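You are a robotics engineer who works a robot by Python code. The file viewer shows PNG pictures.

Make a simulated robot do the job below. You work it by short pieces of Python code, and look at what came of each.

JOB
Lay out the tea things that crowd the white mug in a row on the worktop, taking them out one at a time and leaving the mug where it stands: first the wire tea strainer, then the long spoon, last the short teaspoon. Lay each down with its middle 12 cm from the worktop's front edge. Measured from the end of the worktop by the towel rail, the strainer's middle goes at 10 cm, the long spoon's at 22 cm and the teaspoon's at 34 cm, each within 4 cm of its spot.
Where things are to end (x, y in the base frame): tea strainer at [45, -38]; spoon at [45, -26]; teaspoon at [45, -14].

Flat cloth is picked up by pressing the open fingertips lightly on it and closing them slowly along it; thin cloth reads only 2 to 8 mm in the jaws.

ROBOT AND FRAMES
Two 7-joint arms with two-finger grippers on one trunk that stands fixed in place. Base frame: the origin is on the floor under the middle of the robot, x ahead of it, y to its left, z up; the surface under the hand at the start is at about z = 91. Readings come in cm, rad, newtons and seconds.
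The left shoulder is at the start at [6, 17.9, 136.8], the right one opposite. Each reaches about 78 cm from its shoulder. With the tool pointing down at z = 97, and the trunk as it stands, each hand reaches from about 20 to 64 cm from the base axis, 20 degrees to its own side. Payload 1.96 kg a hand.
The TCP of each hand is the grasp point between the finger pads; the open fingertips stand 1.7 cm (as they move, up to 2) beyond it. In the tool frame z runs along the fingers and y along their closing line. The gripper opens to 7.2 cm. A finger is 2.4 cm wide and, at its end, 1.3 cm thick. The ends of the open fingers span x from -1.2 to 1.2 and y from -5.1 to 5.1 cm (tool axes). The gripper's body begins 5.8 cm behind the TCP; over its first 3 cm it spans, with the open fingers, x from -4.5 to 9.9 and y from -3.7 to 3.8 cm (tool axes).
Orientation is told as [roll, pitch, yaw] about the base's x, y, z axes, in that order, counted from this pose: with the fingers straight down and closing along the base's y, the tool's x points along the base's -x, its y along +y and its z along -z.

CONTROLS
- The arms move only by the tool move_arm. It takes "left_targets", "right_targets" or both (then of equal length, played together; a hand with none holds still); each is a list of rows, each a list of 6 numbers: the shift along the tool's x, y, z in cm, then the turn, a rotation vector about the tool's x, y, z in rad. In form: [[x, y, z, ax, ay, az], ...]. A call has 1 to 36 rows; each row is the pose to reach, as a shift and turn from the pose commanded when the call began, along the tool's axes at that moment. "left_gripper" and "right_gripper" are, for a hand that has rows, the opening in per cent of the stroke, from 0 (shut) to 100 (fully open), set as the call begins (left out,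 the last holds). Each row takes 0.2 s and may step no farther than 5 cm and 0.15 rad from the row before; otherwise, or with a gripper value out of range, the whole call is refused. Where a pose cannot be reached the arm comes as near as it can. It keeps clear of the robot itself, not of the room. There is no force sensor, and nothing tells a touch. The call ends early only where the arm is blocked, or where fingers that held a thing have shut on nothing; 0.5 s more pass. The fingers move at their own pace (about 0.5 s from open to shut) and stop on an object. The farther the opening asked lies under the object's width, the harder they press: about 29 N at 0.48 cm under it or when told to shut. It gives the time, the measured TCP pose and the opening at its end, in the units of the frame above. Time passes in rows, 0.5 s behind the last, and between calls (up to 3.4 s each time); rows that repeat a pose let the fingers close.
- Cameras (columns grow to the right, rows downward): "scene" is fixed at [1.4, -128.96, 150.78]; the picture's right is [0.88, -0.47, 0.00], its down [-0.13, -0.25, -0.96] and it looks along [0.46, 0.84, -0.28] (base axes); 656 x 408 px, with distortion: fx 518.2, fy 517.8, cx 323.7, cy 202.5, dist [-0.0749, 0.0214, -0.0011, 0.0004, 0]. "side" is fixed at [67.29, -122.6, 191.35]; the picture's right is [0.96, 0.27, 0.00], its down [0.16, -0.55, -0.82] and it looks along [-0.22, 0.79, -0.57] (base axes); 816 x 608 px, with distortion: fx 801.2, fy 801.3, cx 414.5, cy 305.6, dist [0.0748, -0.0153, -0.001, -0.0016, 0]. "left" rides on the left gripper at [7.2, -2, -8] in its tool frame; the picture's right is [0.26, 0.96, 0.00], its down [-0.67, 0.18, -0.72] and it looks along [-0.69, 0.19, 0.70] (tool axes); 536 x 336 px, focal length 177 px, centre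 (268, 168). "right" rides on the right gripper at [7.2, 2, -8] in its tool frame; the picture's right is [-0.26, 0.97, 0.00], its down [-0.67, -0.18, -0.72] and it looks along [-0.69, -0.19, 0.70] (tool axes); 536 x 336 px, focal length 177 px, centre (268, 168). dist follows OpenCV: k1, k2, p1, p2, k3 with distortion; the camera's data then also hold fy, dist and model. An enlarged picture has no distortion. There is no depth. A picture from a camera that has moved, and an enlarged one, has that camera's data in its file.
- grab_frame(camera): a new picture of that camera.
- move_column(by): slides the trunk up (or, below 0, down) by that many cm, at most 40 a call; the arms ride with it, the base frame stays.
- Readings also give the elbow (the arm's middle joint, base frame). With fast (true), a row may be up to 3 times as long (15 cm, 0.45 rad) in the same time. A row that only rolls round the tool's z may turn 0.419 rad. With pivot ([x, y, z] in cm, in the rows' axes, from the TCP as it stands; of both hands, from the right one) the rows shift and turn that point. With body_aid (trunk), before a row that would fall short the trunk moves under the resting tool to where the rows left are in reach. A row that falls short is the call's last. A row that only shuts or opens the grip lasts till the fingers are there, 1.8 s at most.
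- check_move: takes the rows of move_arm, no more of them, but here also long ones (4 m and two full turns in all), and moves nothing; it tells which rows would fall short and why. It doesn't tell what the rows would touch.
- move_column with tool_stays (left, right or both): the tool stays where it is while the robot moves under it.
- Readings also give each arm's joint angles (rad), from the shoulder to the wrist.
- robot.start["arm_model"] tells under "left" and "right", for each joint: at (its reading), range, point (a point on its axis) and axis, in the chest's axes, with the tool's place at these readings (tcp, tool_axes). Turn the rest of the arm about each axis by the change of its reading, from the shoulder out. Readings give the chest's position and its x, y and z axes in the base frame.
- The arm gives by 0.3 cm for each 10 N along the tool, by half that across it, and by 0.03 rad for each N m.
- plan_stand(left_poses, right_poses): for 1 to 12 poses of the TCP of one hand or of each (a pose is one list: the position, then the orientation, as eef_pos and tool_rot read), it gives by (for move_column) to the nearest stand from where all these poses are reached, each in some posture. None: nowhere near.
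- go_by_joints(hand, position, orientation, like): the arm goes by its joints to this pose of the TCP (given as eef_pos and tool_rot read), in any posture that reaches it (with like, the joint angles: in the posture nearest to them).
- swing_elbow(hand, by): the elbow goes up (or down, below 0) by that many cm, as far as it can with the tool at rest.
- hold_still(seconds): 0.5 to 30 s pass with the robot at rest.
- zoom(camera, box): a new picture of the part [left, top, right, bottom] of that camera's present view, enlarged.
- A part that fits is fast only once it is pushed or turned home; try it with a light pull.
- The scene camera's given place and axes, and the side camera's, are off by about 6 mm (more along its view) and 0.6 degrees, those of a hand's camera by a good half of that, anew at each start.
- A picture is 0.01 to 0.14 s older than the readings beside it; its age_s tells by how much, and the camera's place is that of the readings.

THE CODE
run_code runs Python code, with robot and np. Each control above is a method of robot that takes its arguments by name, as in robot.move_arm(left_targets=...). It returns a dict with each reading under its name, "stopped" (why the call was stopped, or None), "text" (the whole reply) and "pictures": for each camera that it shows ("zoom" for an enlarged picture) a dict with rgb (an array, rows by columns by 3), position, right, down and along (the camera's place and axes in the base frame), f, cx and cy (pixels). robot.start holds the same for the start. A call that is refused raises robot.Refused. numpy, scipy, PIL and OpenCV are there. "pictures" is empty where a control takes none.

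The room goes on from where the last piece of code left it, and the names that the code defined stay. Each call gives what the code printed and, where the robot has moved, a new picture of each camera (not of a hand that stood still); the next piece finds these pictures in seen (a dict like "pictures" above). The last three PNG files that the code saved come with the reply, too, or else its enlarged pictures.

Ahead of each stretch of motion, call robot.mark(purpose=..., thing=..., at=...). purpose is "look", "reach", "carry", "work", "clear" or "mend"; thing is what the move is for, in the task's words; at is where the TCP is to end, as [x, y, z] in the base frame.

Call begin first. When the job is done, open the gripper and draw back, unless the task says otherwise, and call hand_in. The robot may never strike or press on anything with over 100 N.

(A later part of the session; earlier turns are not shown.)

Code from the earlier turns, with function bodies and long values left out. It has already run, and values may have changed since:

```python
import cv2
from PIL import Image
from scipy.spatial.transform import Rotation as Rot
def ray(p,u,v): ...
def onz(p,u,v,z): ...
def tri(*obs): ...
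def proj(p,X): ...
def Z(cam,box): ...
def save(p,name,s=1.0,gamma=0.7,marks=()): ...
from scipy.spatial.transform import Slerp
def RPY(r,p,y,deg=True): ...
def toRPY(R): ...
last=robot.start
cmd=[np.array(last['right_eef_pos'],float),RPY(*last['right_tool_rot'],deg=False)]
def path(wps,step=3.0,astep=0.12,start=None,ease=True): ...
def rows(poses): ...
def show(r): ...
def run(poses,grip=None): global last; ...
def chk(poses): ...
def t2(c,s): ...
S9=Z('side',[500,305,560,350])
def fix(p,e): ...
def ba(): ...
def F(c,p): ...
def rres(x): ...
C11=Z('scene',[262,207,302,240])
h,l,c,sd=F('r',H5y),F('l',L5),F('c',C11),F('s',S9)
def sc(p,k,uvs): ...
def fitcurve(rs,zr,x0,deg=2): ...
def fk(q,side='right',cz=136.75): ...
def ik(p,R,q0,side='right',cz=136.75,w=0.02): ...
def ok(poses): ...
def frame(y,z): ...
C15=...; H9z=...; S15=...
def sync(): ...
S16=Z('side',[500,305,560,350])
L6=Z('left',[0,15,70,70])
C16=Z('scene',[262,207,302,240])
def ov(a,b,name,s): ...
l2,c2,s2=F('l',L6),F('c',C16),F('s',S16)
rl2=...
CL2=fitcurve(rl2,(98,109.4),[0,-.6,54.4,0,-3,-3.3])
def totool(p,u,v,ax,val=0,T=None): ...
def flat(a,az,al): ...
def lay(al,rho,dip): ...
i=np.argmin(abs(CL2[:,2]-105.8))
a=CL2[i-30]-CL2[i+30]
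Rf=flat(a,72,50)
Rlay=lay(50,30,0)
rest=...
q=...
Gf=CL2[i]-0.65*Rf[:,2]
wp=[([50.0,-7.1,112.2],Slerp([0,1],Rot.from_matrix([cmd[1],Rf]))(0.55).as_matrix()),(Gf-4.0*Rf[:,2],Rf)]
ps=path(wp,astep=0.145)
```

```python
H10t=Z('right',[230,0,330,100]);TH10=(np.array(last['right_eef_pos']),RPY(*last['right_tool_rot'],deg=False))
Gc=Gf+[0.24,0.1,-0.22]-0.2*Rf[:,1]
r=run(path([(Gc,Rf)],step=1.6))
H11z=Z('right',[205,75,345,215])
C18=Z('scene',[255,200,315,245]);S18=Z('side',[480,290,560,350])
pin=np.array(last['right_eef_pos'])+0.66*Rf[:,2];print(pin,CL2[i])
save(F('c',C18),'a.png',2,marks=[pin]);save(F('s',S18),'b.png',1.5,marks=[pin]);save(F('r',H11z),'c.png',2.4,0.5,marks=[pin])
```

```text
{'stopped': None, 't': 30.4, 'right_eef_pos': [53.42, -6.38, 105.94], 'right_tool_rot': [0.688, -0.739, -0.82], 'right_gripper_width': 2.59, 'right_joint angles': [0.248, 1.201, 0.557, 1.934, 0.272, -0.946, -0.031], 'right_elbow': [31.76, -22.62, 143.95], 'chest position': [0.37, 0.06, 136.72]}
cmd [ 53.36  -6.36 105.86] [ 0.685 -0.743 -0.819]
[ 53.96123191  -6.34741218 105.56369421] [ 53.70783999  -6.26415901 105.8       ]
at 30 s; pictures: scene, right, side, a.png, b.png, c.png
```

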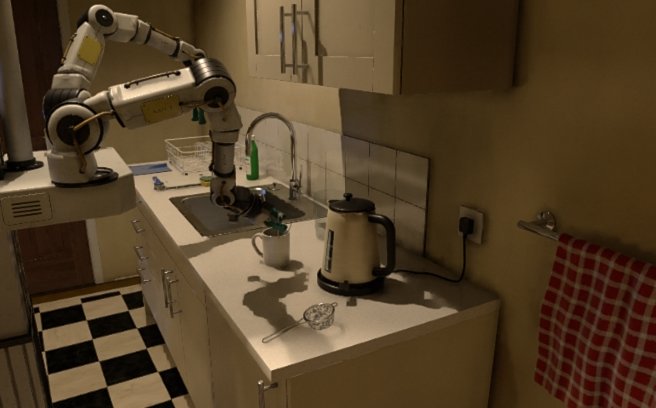

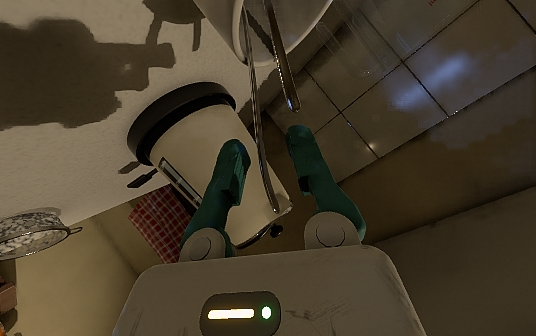

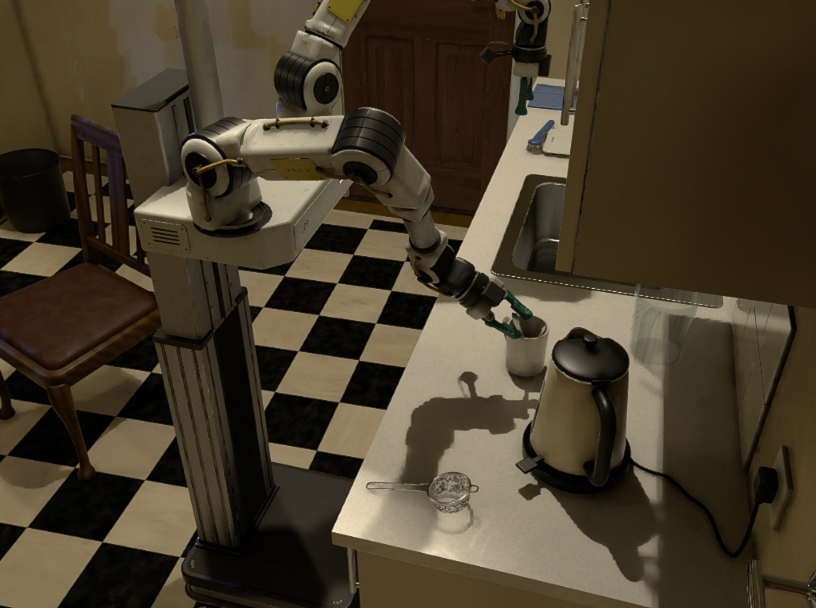

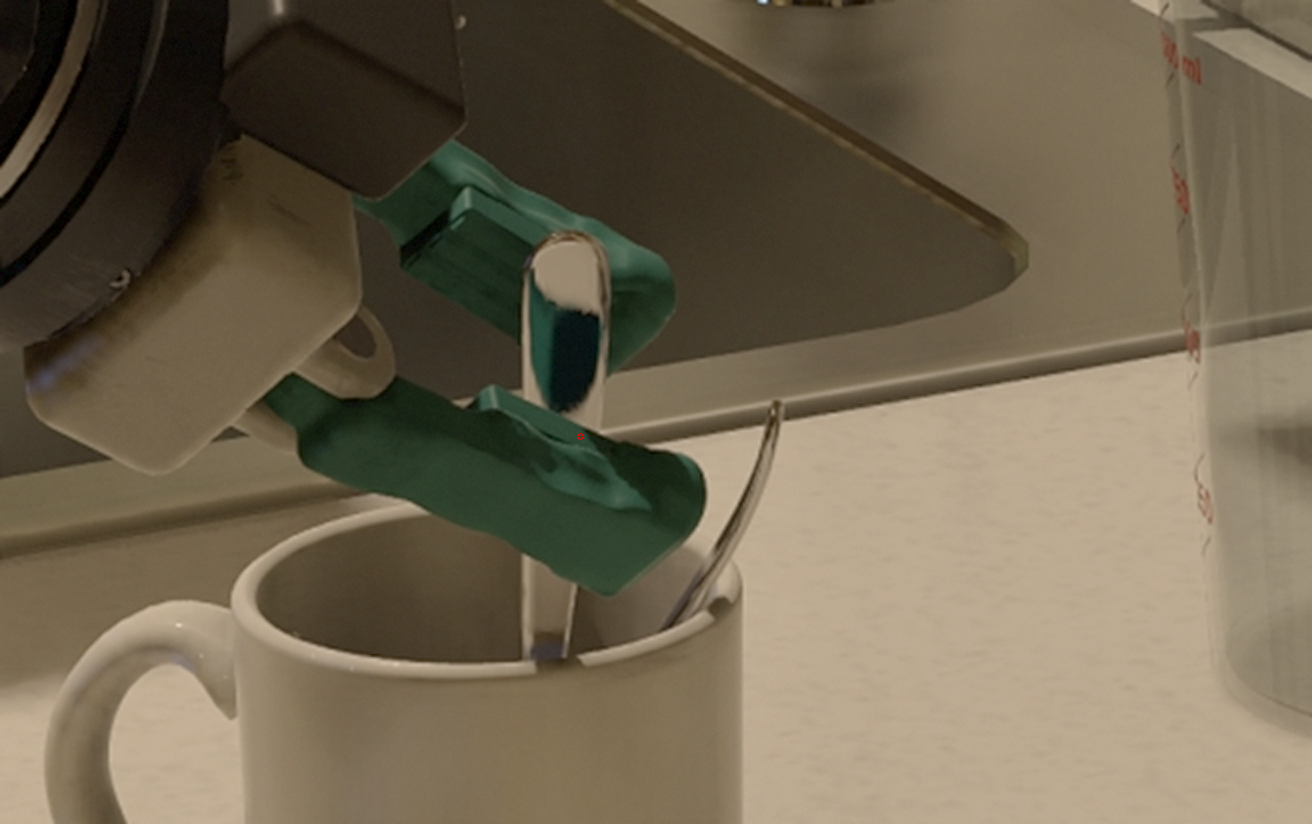

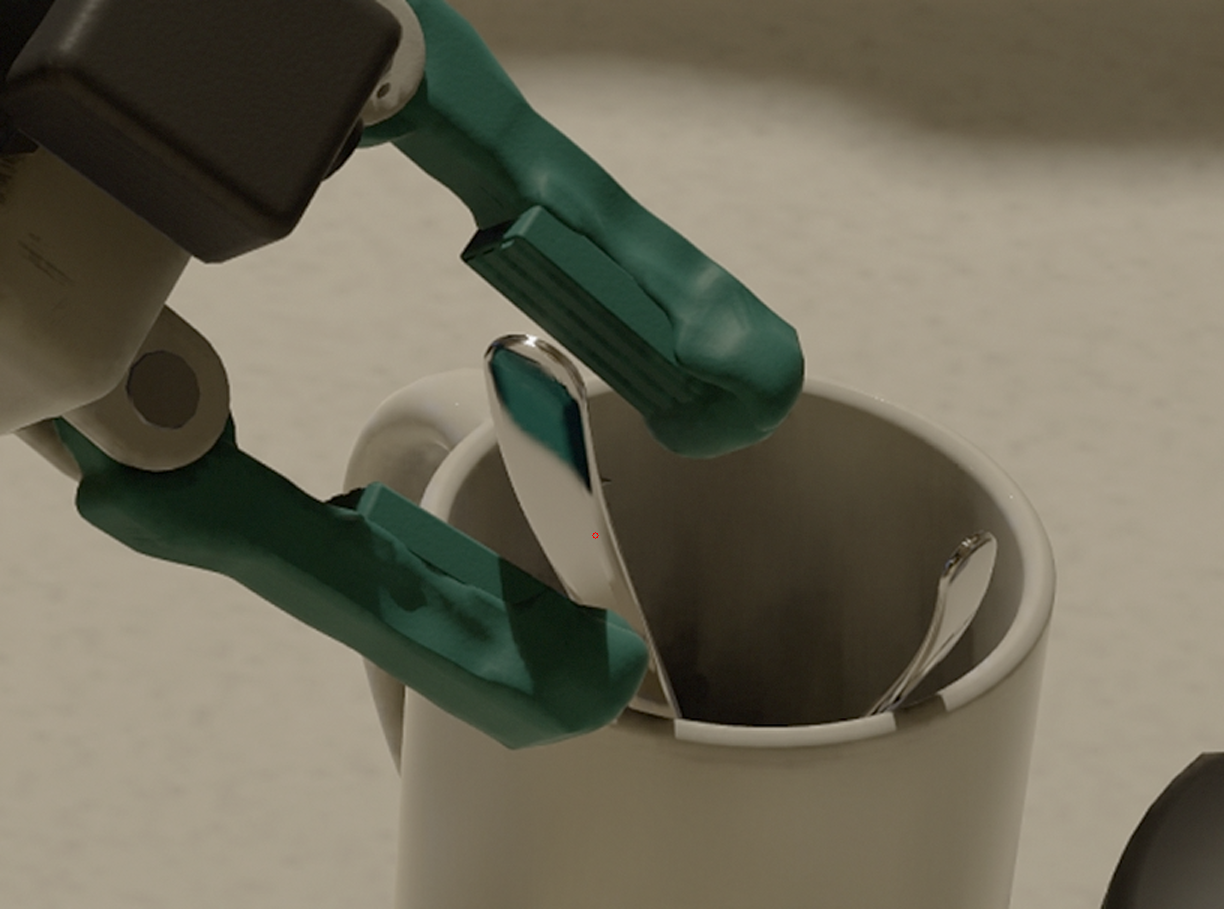

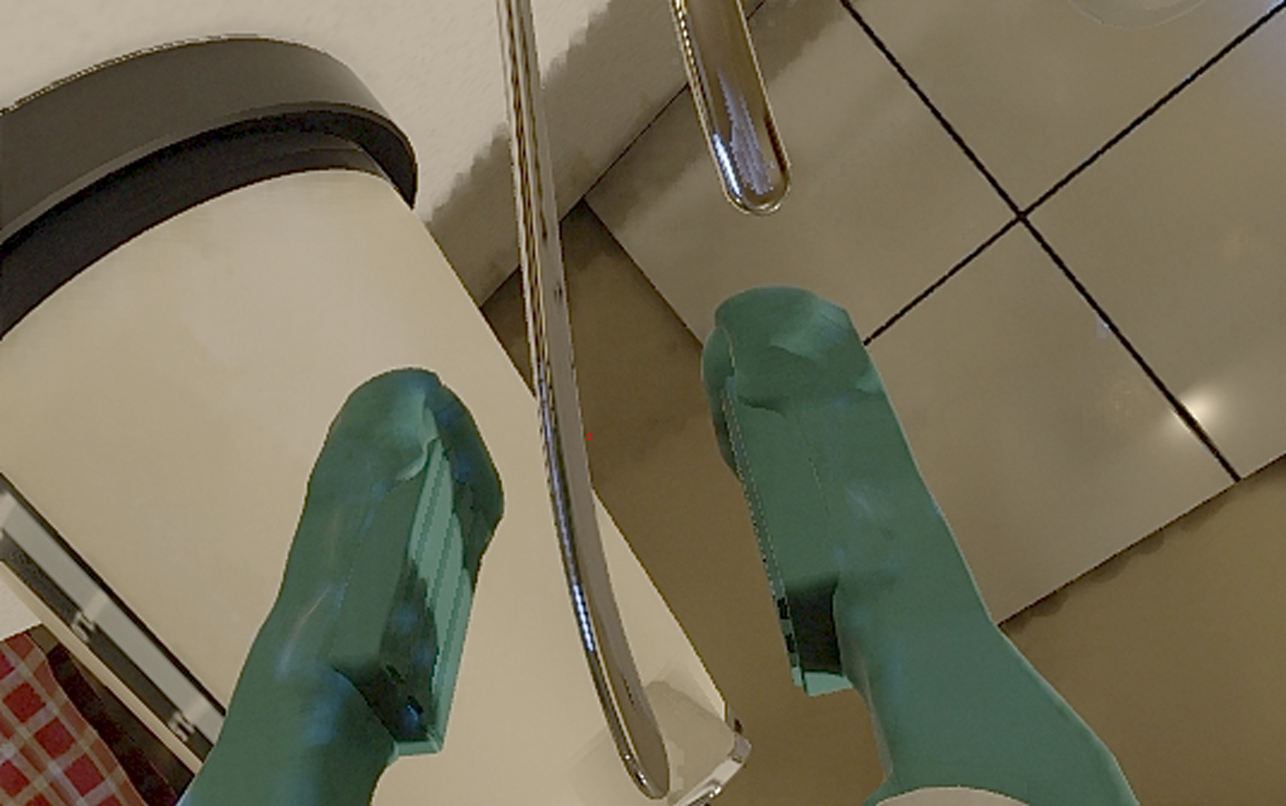

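```python
s_,c_,h_=F('s',S18),F('c',C18),F('r',H11z)
print('pivot side',totool(s_,163/1.5,388/1.5,1,-2.45),totool(s_,163/1.5,388/1.5,0,-.97))
print('pivot scene',totool(c_,358/2,338/2,1,-2.45))
print('lower end corners scene',totool(c_,607/2,595/2,1,-2.6),totool(c_,685/2,540/2,1,-2.6))
for u,v in [(523,300),(610,300),(523,400),(604,400),(523,570),(578,590)]: print('scene',totool(c_,u/2,v/2,1,-0.15))
for u,v in [(510,470),(600,480),(555,575),(628,580),(680,712)]: print('side',totool(s_,u/1.5,v/1.5,1,-0.2))
print('hand',[totool(h_,u/2.4,v/2.4,2,z) for u,v,z in [(565,440,.3),(552,340,1.2),(580,540,-.4)]])
print('tea tip',tri((h_,760/2.4,213/2.4),(c,446.5,186.5),(sd,890/1.5,410/1.5),(h,277/2.4,612/2.4)))
```

```text
pivot side [-1.88 -2.45 -5.45] [-0.97 -2.08 -5.18]
pivot scene [-1.44 -2.45 -5.24]
lower end corners scene [ 0.41 -2.6   1.19] [-1.14 -2.6   1.33]
scene [-1.77 -0.15 -2.07]
scene [-2.51 -0.15 -1.04]
scene [-0.19 -0.15 -0.66]
scene [-0.89 -0.15  0.31]
scene [ 2.56 -0.15  1.8 ]
scene [ 2.41 -0.15  2.78]
side [-0.59 -0.2  -0.86]
side [-1.91 -0.2  -0.28]
side [ 1.2  -0.2   0.87]
side [ 0.03 -0.2   1.29]
side [ 2.4  -0.2   3.51]
hand [array([ 0.3 , -0.18,  0.3 ]), array([ 0.97, -0.15,  1.2 ]), array([-0.53, -0.23, -0.4 ])]
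tea tip (array([ 58.13,  -4.05, 104.62]), [0.29, 0.16, 0.14, 0.11])
at 30 s; pictures: none, as the robot has not moved
```

```python
p_before=np.array(last['right_eef_pos'])
r=run([(cmd[0]+Rf@np.array([0.3,-0.1,-0.55]),Rf)])
print(Rf.T@(np.array(last['right_eef_pos'])-p_before))
C19=Z('scene',[255,200,315,245]);S19=Z('side',[480,290,560,350])
pin=np.array(last['right_eef_pos'])+0.66*Rf[:,2]-0.4*Rf[:,0]
save(F('c',C19),'a.png',2,marks=[pin]);save(F('s',S19),'b.png',1.5,marks=[pin-0.5*Rf[:,0]])
```

```text
{'stopped': None, 't': 31.0, 'right_eef_pos': [52.81, -6.42, 106.06], 'right_tool_rot': [0.686, -0.738, -0.821], 'right_gripper_width': 2.59, 'right_joint angles': [0.253, 1.192, 0.557, 1.962, 0.267, -0.963, -0.023], 'right_elbow': [31.77, -22.62, 144.02], 'chest position': [0.34, 0.06, 136.72]}
cmd [ 52.73  -6.31 105.92] [ 0.685 -0.743 -0.819]
[ 0.20398128 -0.14449973 -0.57062375]
at 31 s; pictures: scene, right, side, a.png, b.png
```

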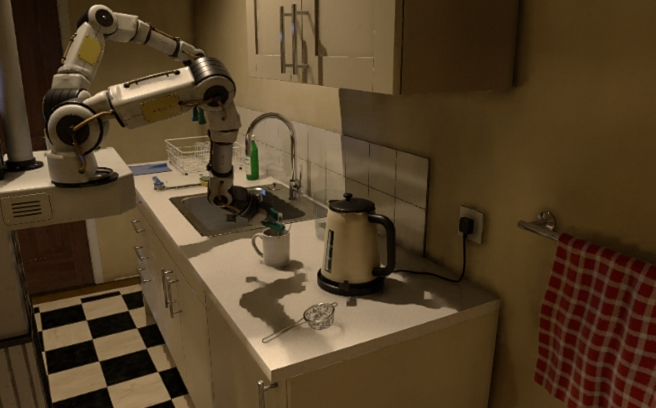

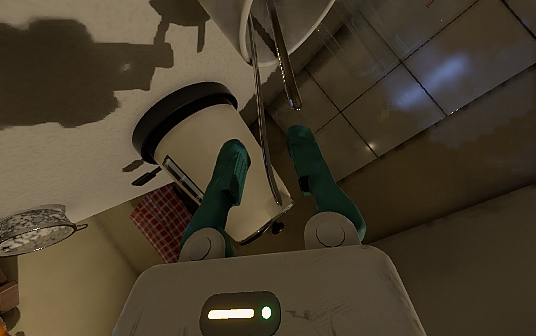

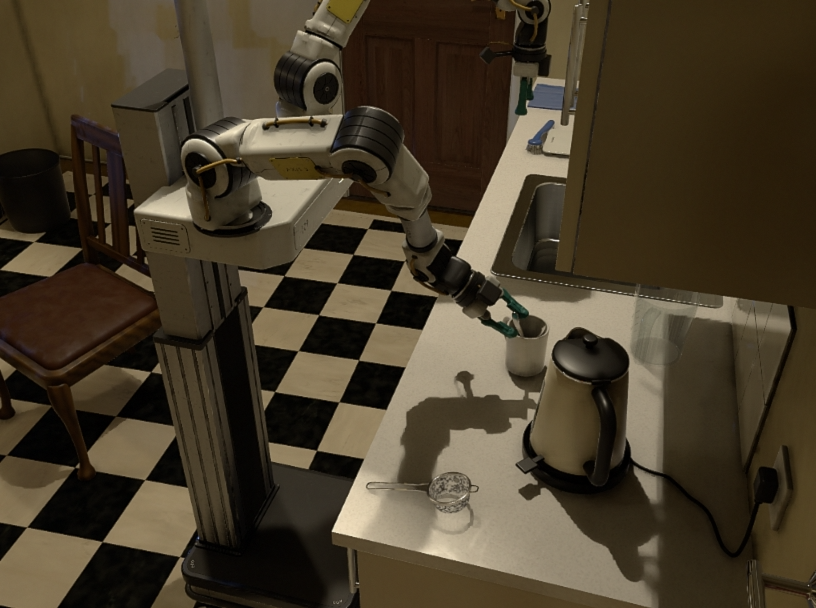

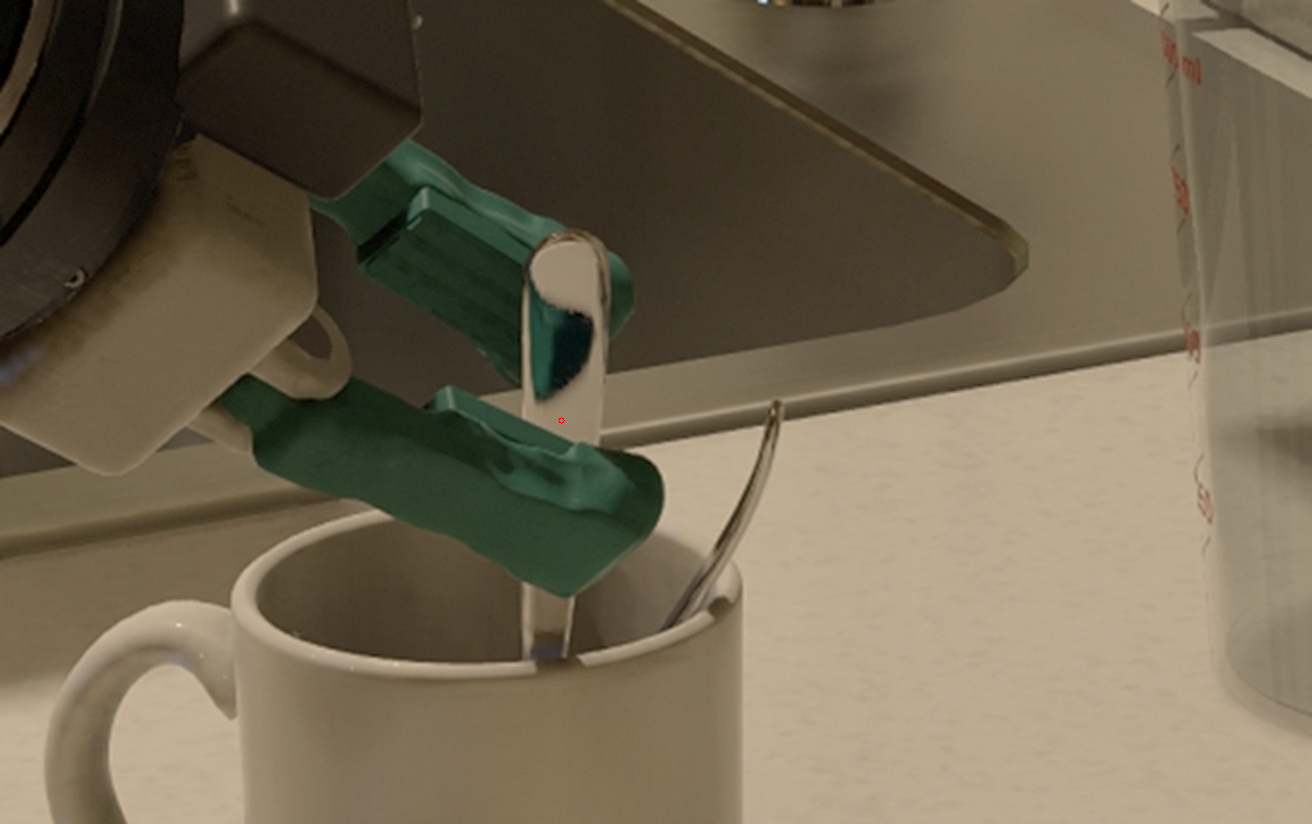

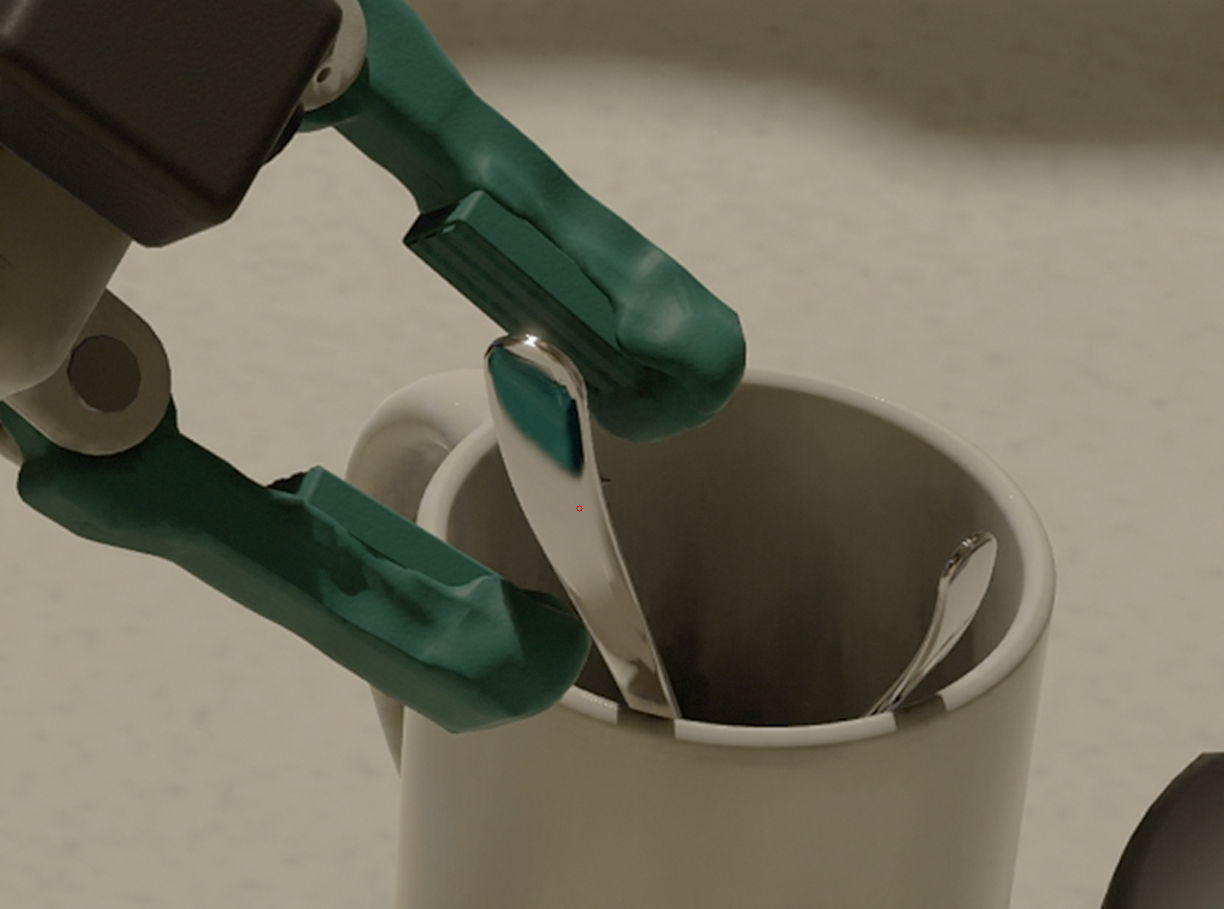

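```python
r=run([tuple(cmd)]*2,0)
H12=robot.grab_frame(camera='right')['pictures']['right']
H12z=Z('right',[190,30,360,220])
C20=Z('scene',[255,200,315,245]);S20=Z('side',[480,290,560,350]);L7=Z('left',[0,15,70,70])
save(C20,'a.png',1.5);save(S20,'b.png',1.3);save(H12z,'c.png',2.4,0.5)
```

```text
{'stopped': None, 't': 32.0, 'right_eef_pos': [52.83, -6.4, 106.18], 'right_tool_rot': [0.686, -0.738, -0.821], 'right_gripper_width': 0.31, 'right_joint angles': [0.253, 1.192, 0.559, 1.96, 0.269, -0.96, -0.024], 'right_elbow': [31.77, -22.62, 144.02], 'chest position': [0.35, 0.07, 136.72]}
cmd [ 52.73  -6.31 105.92] [ 0.685 -0.743 -0.819]
at 32 s; pictures: scene, right, side, a.png, b.png, c.png
```

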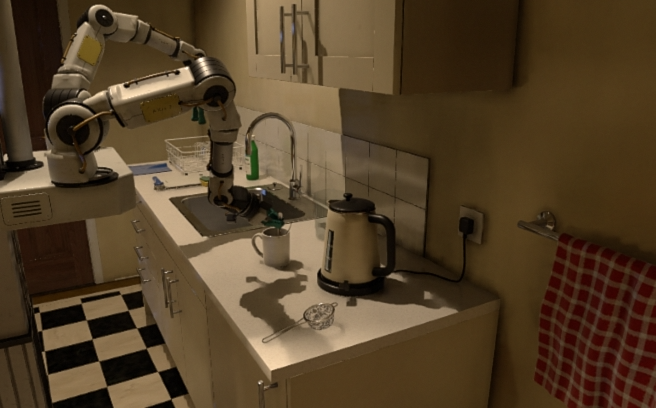

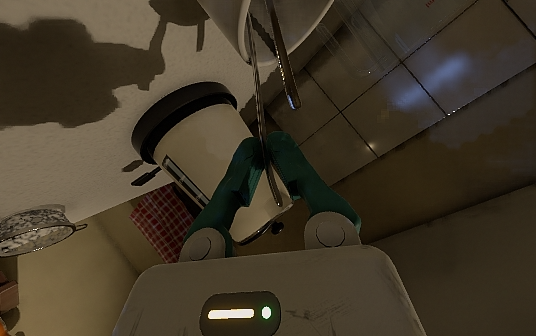

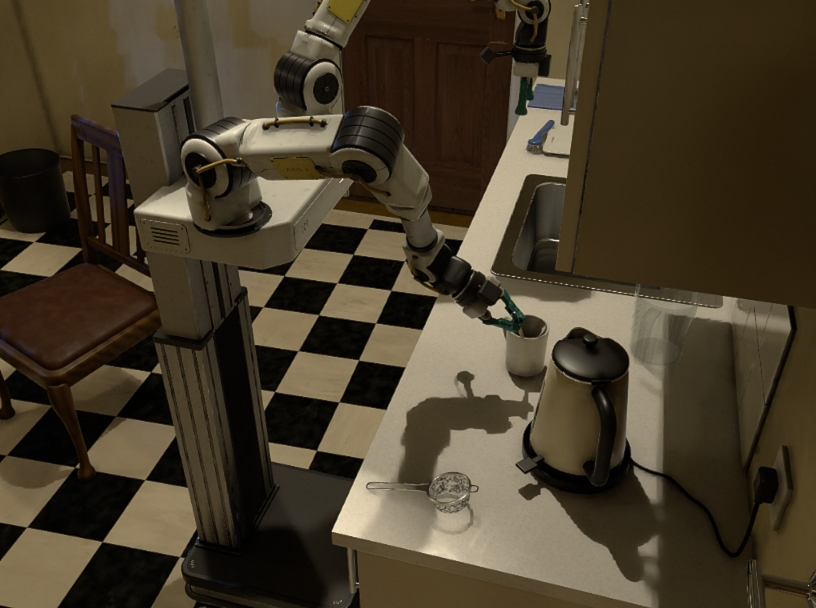

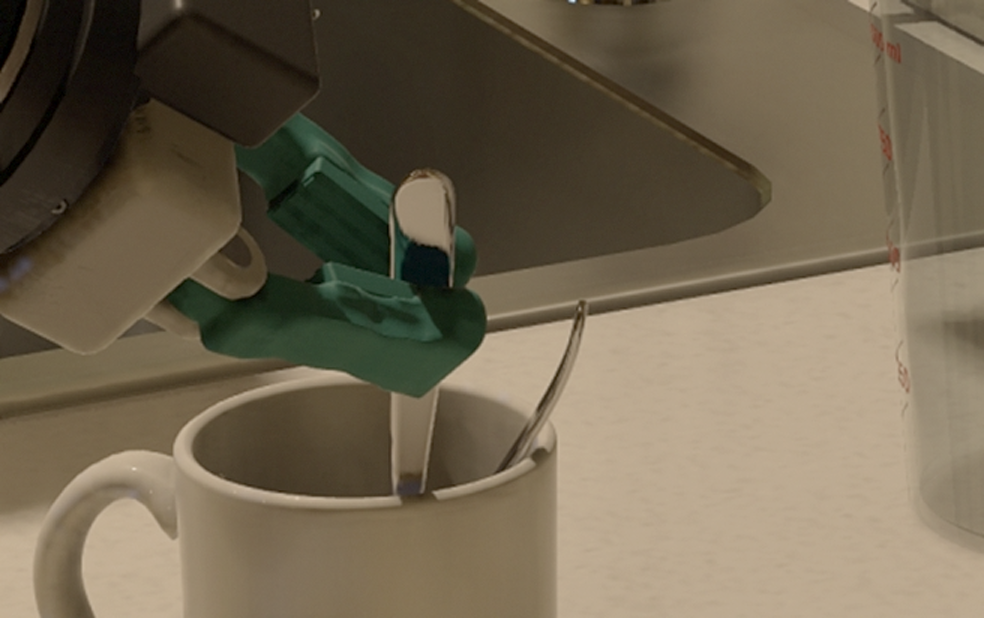

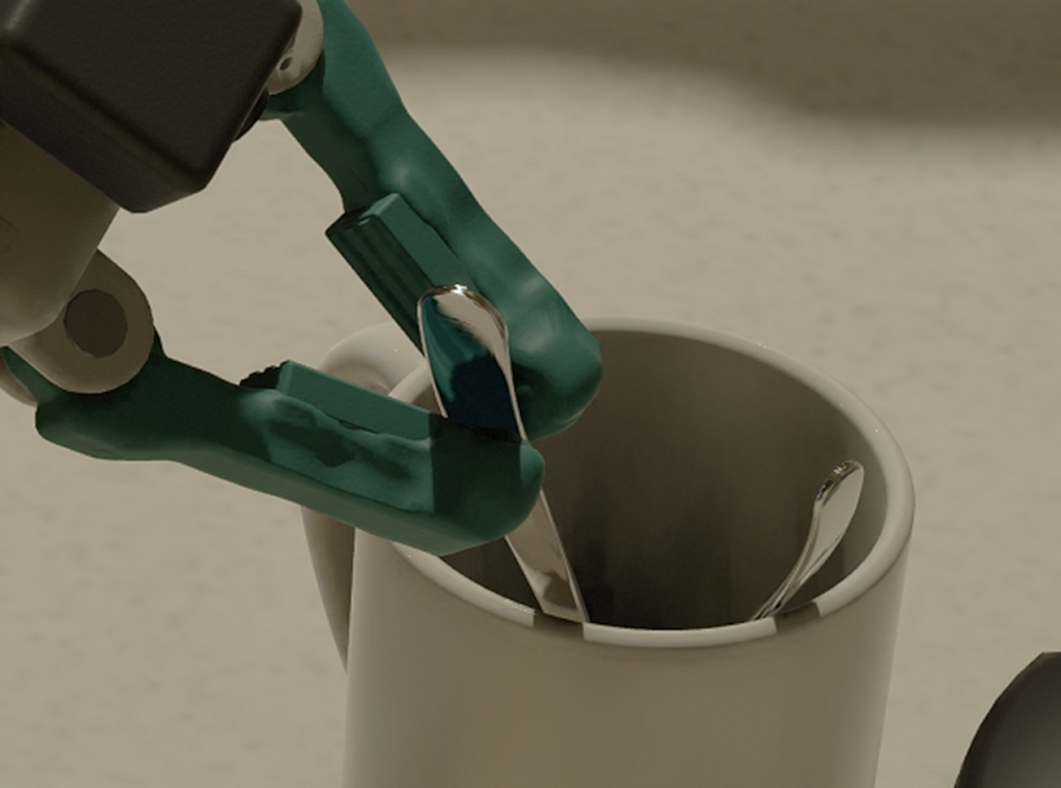

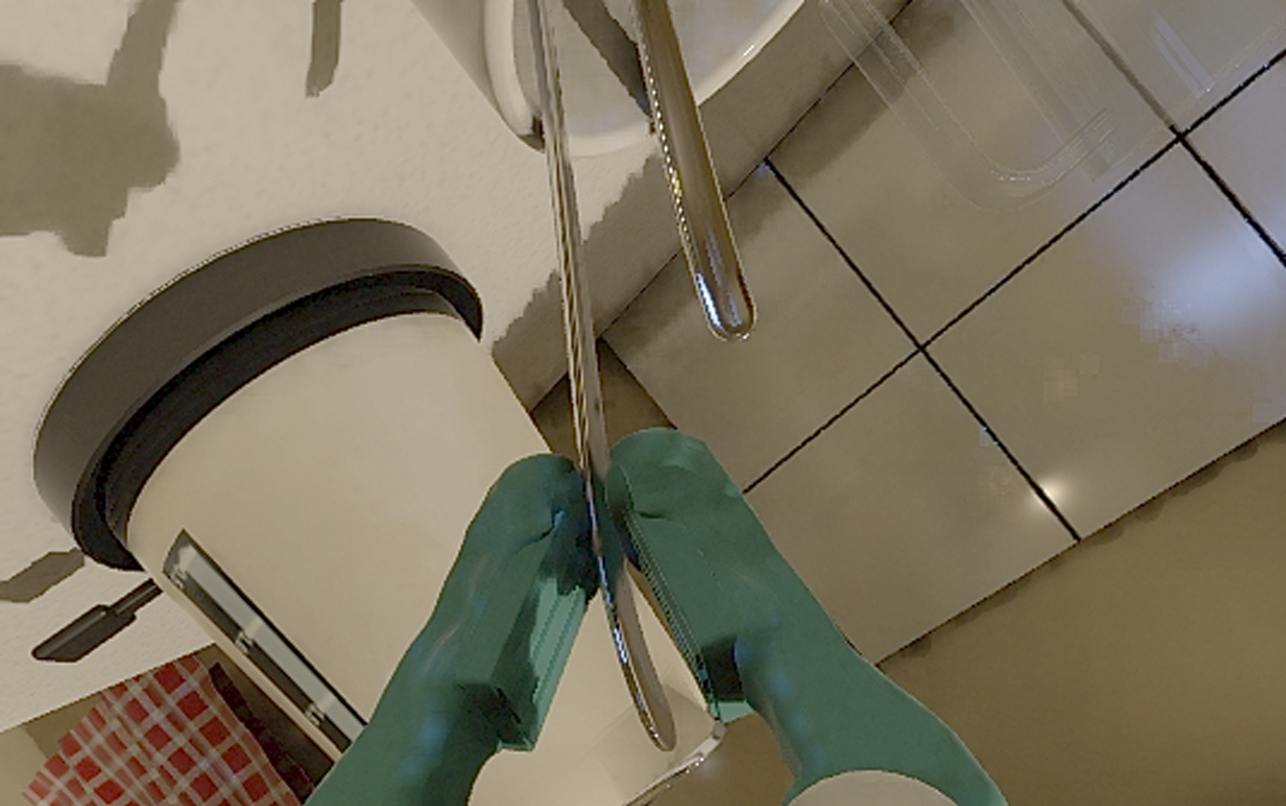

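```python
G=cmd[0].copy()
robot.mark(purpose='carry',thing='long spoon',at=[38.7,-26,93.7])
ps=path([(G+d,Rf,st) for d,st in zip(np.array([[-0.5,-0.25,1.5],[-1.0,-0.45,3.5],[-1.1,-0.5,5.5],[-1.4,-1.4,9.5],[-2.0,-2.2,11.8]]),[1.0,1.2,1.4,1.7,2])])
if ok(ps):
    r=run(ps)
    H13=robot.grab_frame(camera='right')['pictures']['right']
    C21=Z('scene',[235,165,325,255]);S21=Z('side',[470,250,580,350]);L8=Z('left',[0,20,200,160])
    save(C21,'a.png',2);save(S21,'b.png',1.5);save(H13,'c.png',2,0.6)
```

```text
every row is in reach
{'stopped': None, 't': 34.4, 'right_eef_pos': [50.61, -8.64, 117.77], 'right_tool_rot': [0.683, -0.737, -0.819], 'right_gripper_width': 0.31, 'right_joint angles': [0.4, 0.73, 0.686, 2.265, 0.435, -0.81, -0.024], 'right_elbow': [25.37, -23.4, 155.41], 'chest position': [0.3, 0.05, 136.72]}
cmd [ 50.73  -8.51 117.72] [ 0.685 -0.743 -0.819]
at 34 s; pictures: scene, right, side, a.png, b.png, c.png
```

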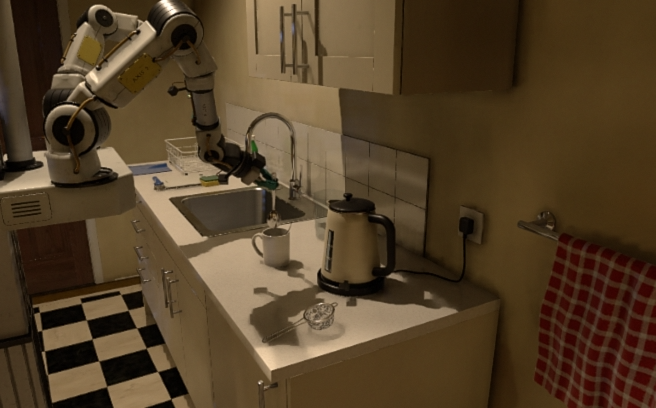

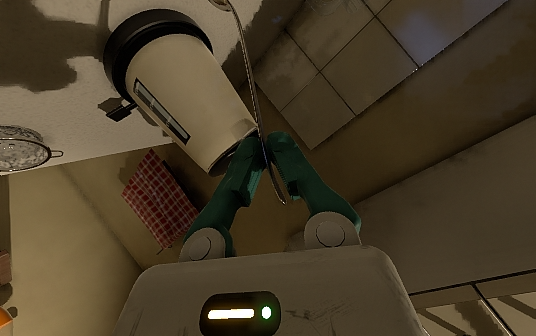

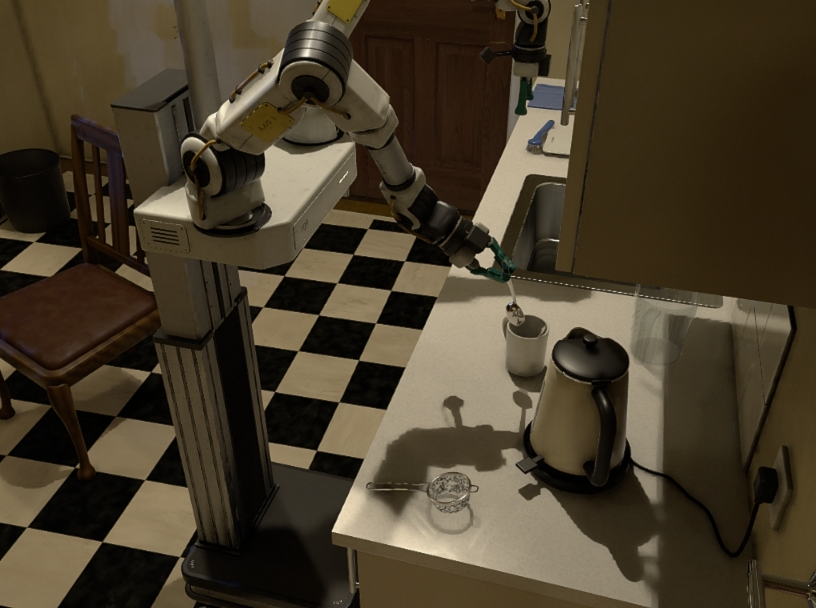

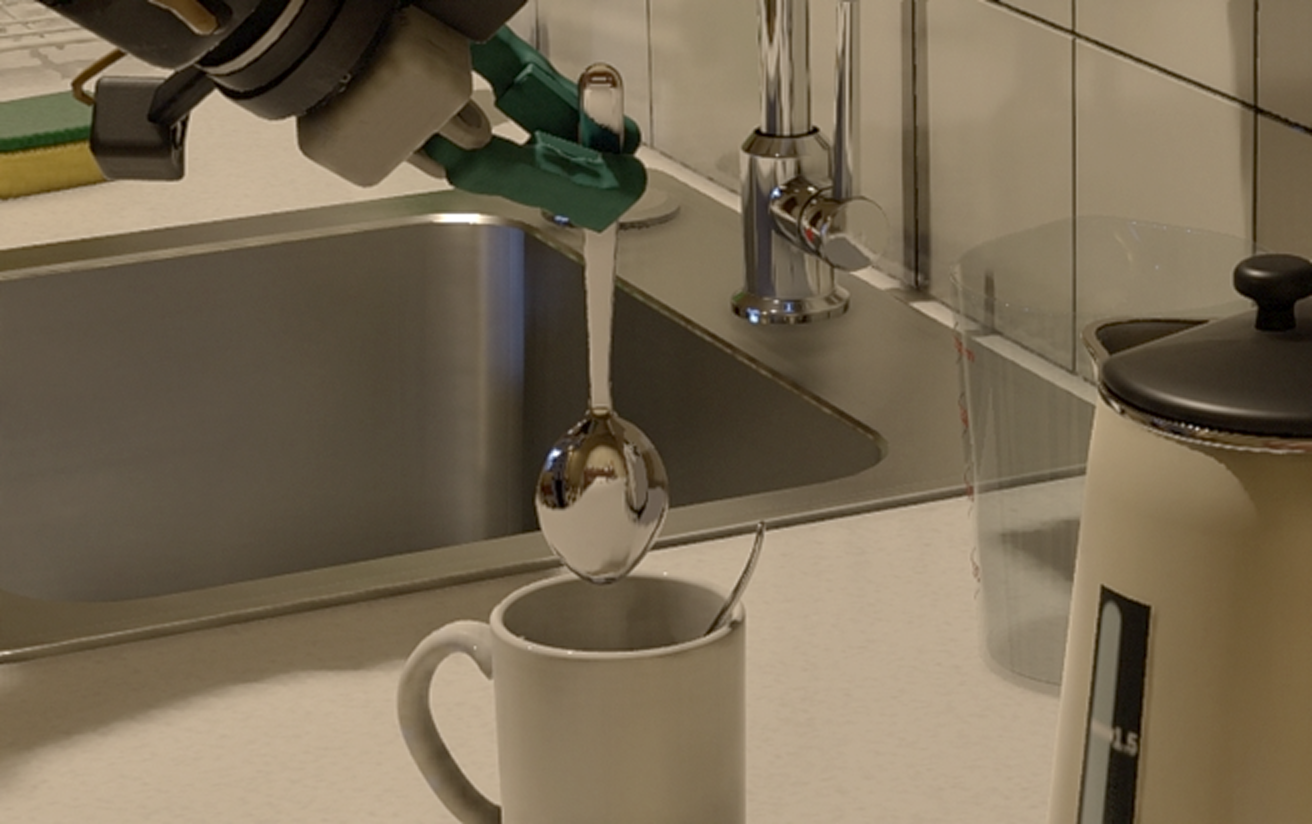

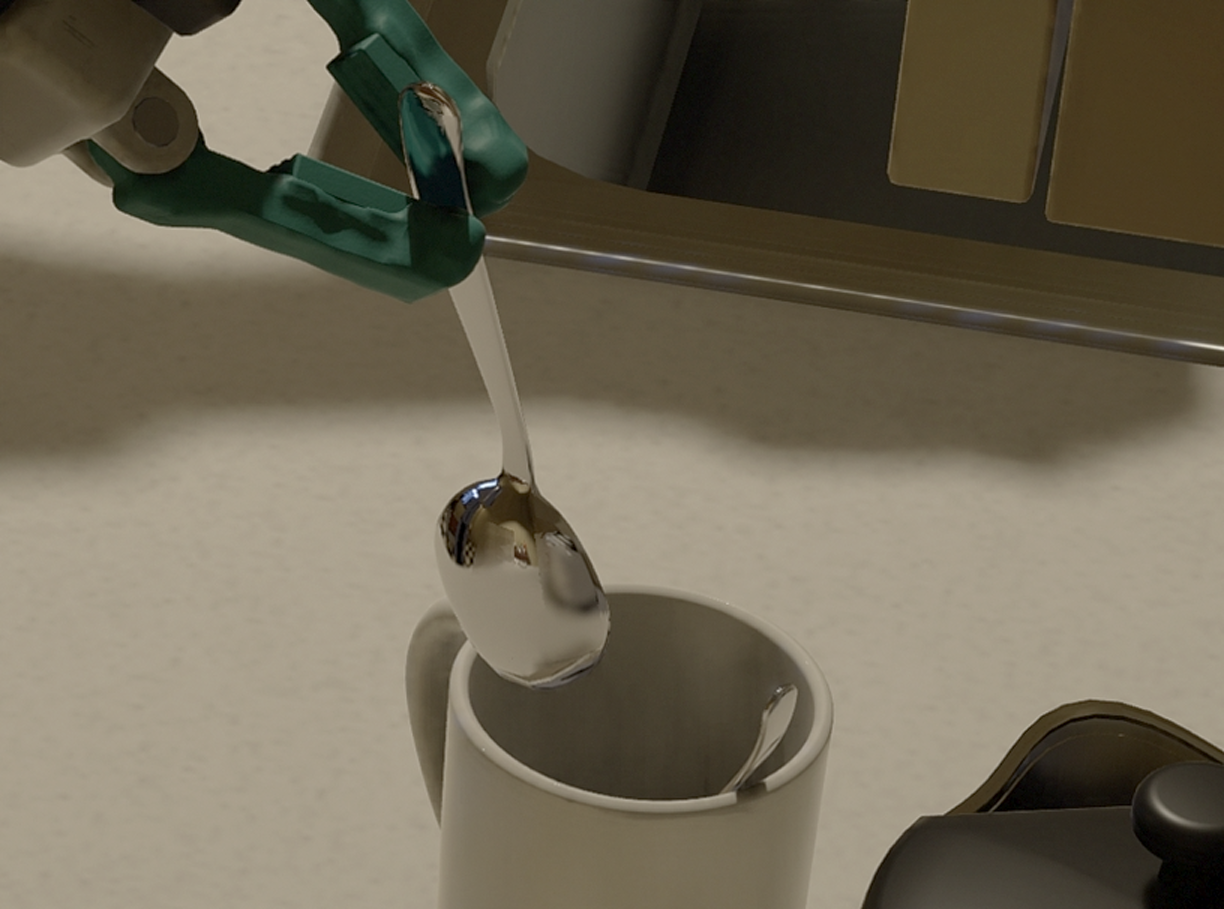

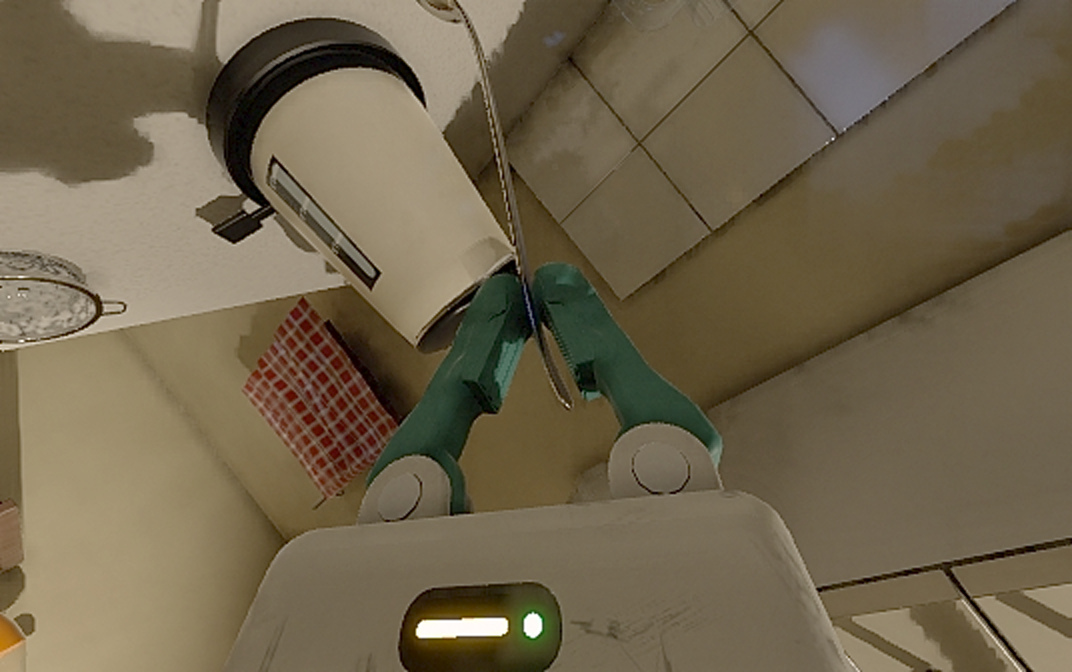

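```python
def T(): return np.array(last['right_eef_pos']),RPY(*last['right_tool_rot'],deg=False)
def t3(C,S,cu,su,kc=2,ks=1.5): return tri((F('c',C),cu[0]/kc,cu[1]/kc),(F('s',S),su[0]/ks,su[1]/ks))
p0,R_=T();sp={}
for n,cu,su in [('end',(598,64),(428,85)),('neck',(600,410),(517,480)),('tip',(602,581),(562,678)),('e1',(535,503),(437,530)),('e2',(668,490),(609,618)),('piv',(464,117),(155,122))]:
    X,e=t3(C21,S21,cu,su);sp[n]=R_.T@(X-p0);print(n,X,e,sp[n].round(2))
Rlay=lay(49,30,0)
sl=Slerp([0,1],Rot.from_matrix([Rf,Rlay]))
wp=[([46,-14,117],sl(0.12).as_matrix()),([40.5,-23,112],sl(0.6).as_matrix()),([38.8,-26,103],Rlay)]
ps=path(wp,step=3,astep=0.13)
for p,R in ps[::2]: print(p.round(1),(p+R@sp['tip']).round(1))
ok(ps+[(np.array([38.8,-26,93.7]),Rlay)])
save(L8,'a.png',2)
```

```text
end [ 50.95  -9.46 120.88] [0.04, 0.04] [-2.71  0.86 -1.55]
neck [ 52.64  -4.91 109.31] [0.02, 0.02] [ 6.68 -0.26  6.71]
tip [ 53.59  -2.55 103.05] [0.06, 0.06] [11.68 -0.94 11.2 ]
e1 [ 51.02  -3.23 106.38] [0.23, 0.23] [10.37 -0.67  7.15]
e2 [ 54.7   -5.12 106.54] [0.05, 0.05] [ 7.38 -1.16  9.97]
piv [ 46.24 -11.15 120.29] [0.02, 0.02] [-0.84 -2.14 -5.14]
[ 49.6  -9.7 117.6] [ 53.   -3.3 103.1]
[ 46. -14. 117.] [ 50.8  -6.1 103.7]
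[ 44.1 -16.8 116.2] [ 50.9  -7.8 104.5]
[ 42.6 -19.2 115.1] [ 51.4  -9.8 105.3]
[ 41.5 -21.2 113.9] [ 52.2 -12.  105.9]
[ 40.7 -22.7 112.4] [ 53.2 -14.4 106.3]
[ 40.  -23.9 110.5] [ 54.  -17.1 106.2]
[ 39.4 -24.9 108.2] [ 54.6 -20.1 105.3]
[ 39.  -25.7 105.3] [ 54.9 -23.3 103.6]
[ 38.8 -26.  103. ] [ 55.  -25.6 101.8]
every row is in reach
at 34 s; pictures: scene, side, a.png
```

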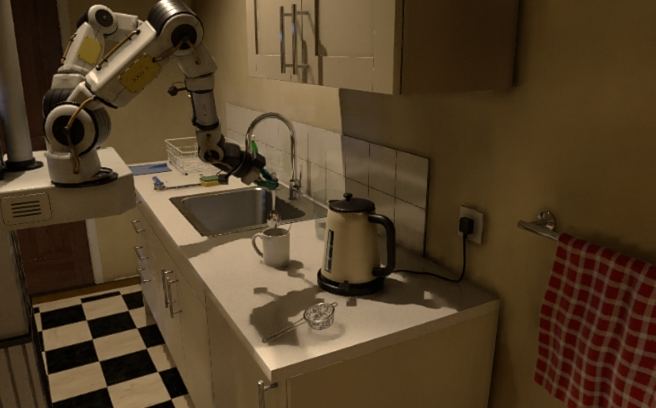

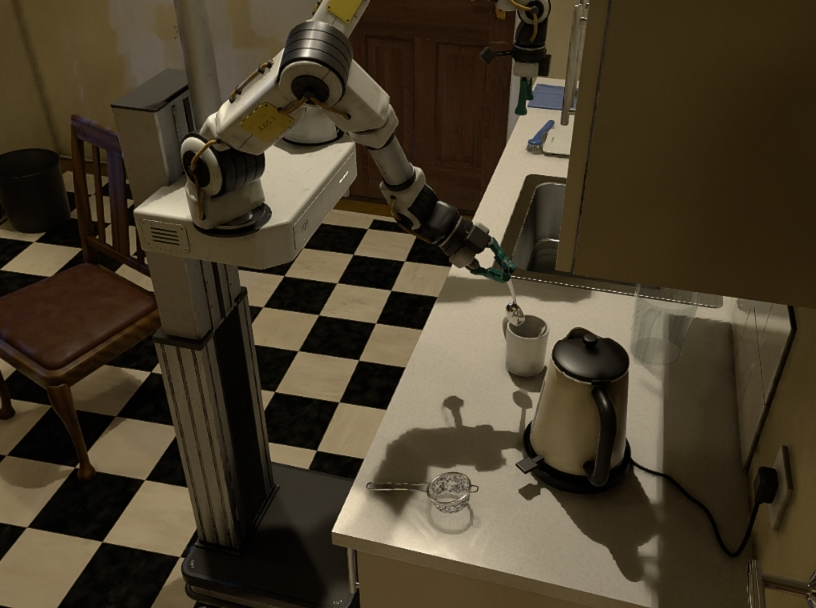

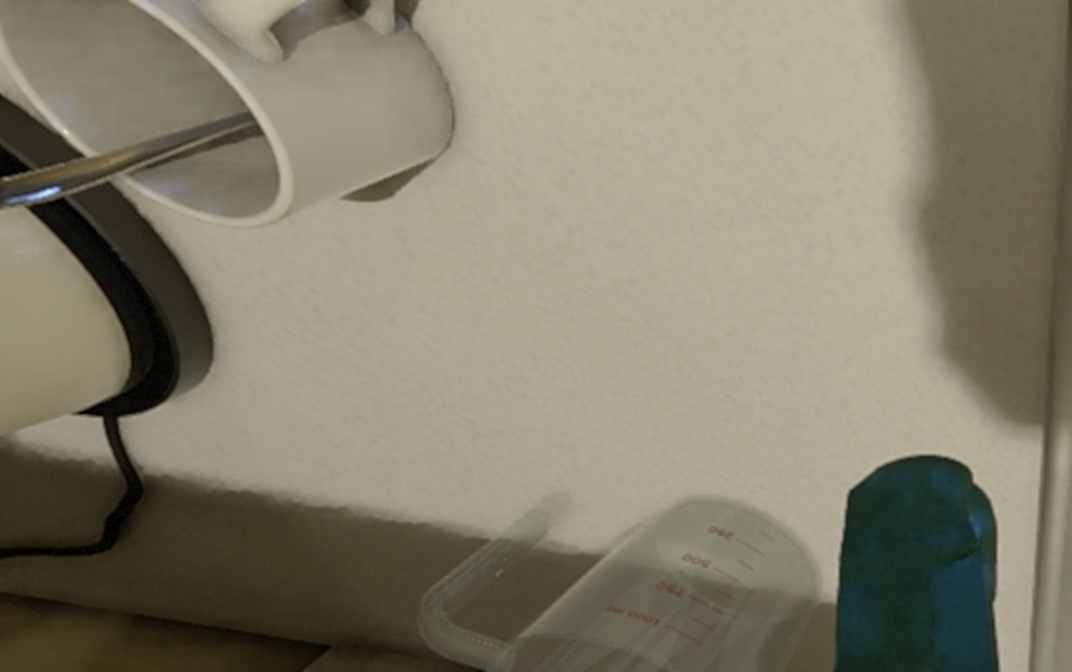

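```python
wp=[([45.8,-14,117],sl(0.12).as_matrix()),([40,-23,111.5],sl(0.6).as_matrix()),([38.2,-26.3,101],Rlay)]
ps=path(wp,step=3,astep=0.12)
if ok(ps):
    r=run(ps)
    H14=robot.grab_frame(camera='right')['pictures']['right']
    C22=Z('scene',[215,245,335,340]);S22=Z('side',[360,390,520,510])
    save(C22,'a.png',2);save(S22,'b.png',1.5);save(H14,'c.png',2,0.6)
```

```text
every row is in reach
{'stopped': None, 't': 37.0, 'right_eef_pos': [42.24, -19.62, 114.75], 'right_tool_rot': [1.016, -0.274, -1.571], 'right_gripper_width': 0.31, 'right_joint angles': [0.833, 0.922, 0.717, 2.562, 0.141, -1.232, 0.641], 'right_elbow': [23.19, -32.97, 151.13], 'chest position': [0.26, -0.1, 136.79]}
cmd [ 38.2 -26.3 101. ] [ 0.653  0.604 -2.732]
at 37 s; pictures: scene, right, side, a.png, b.png, c.png
```

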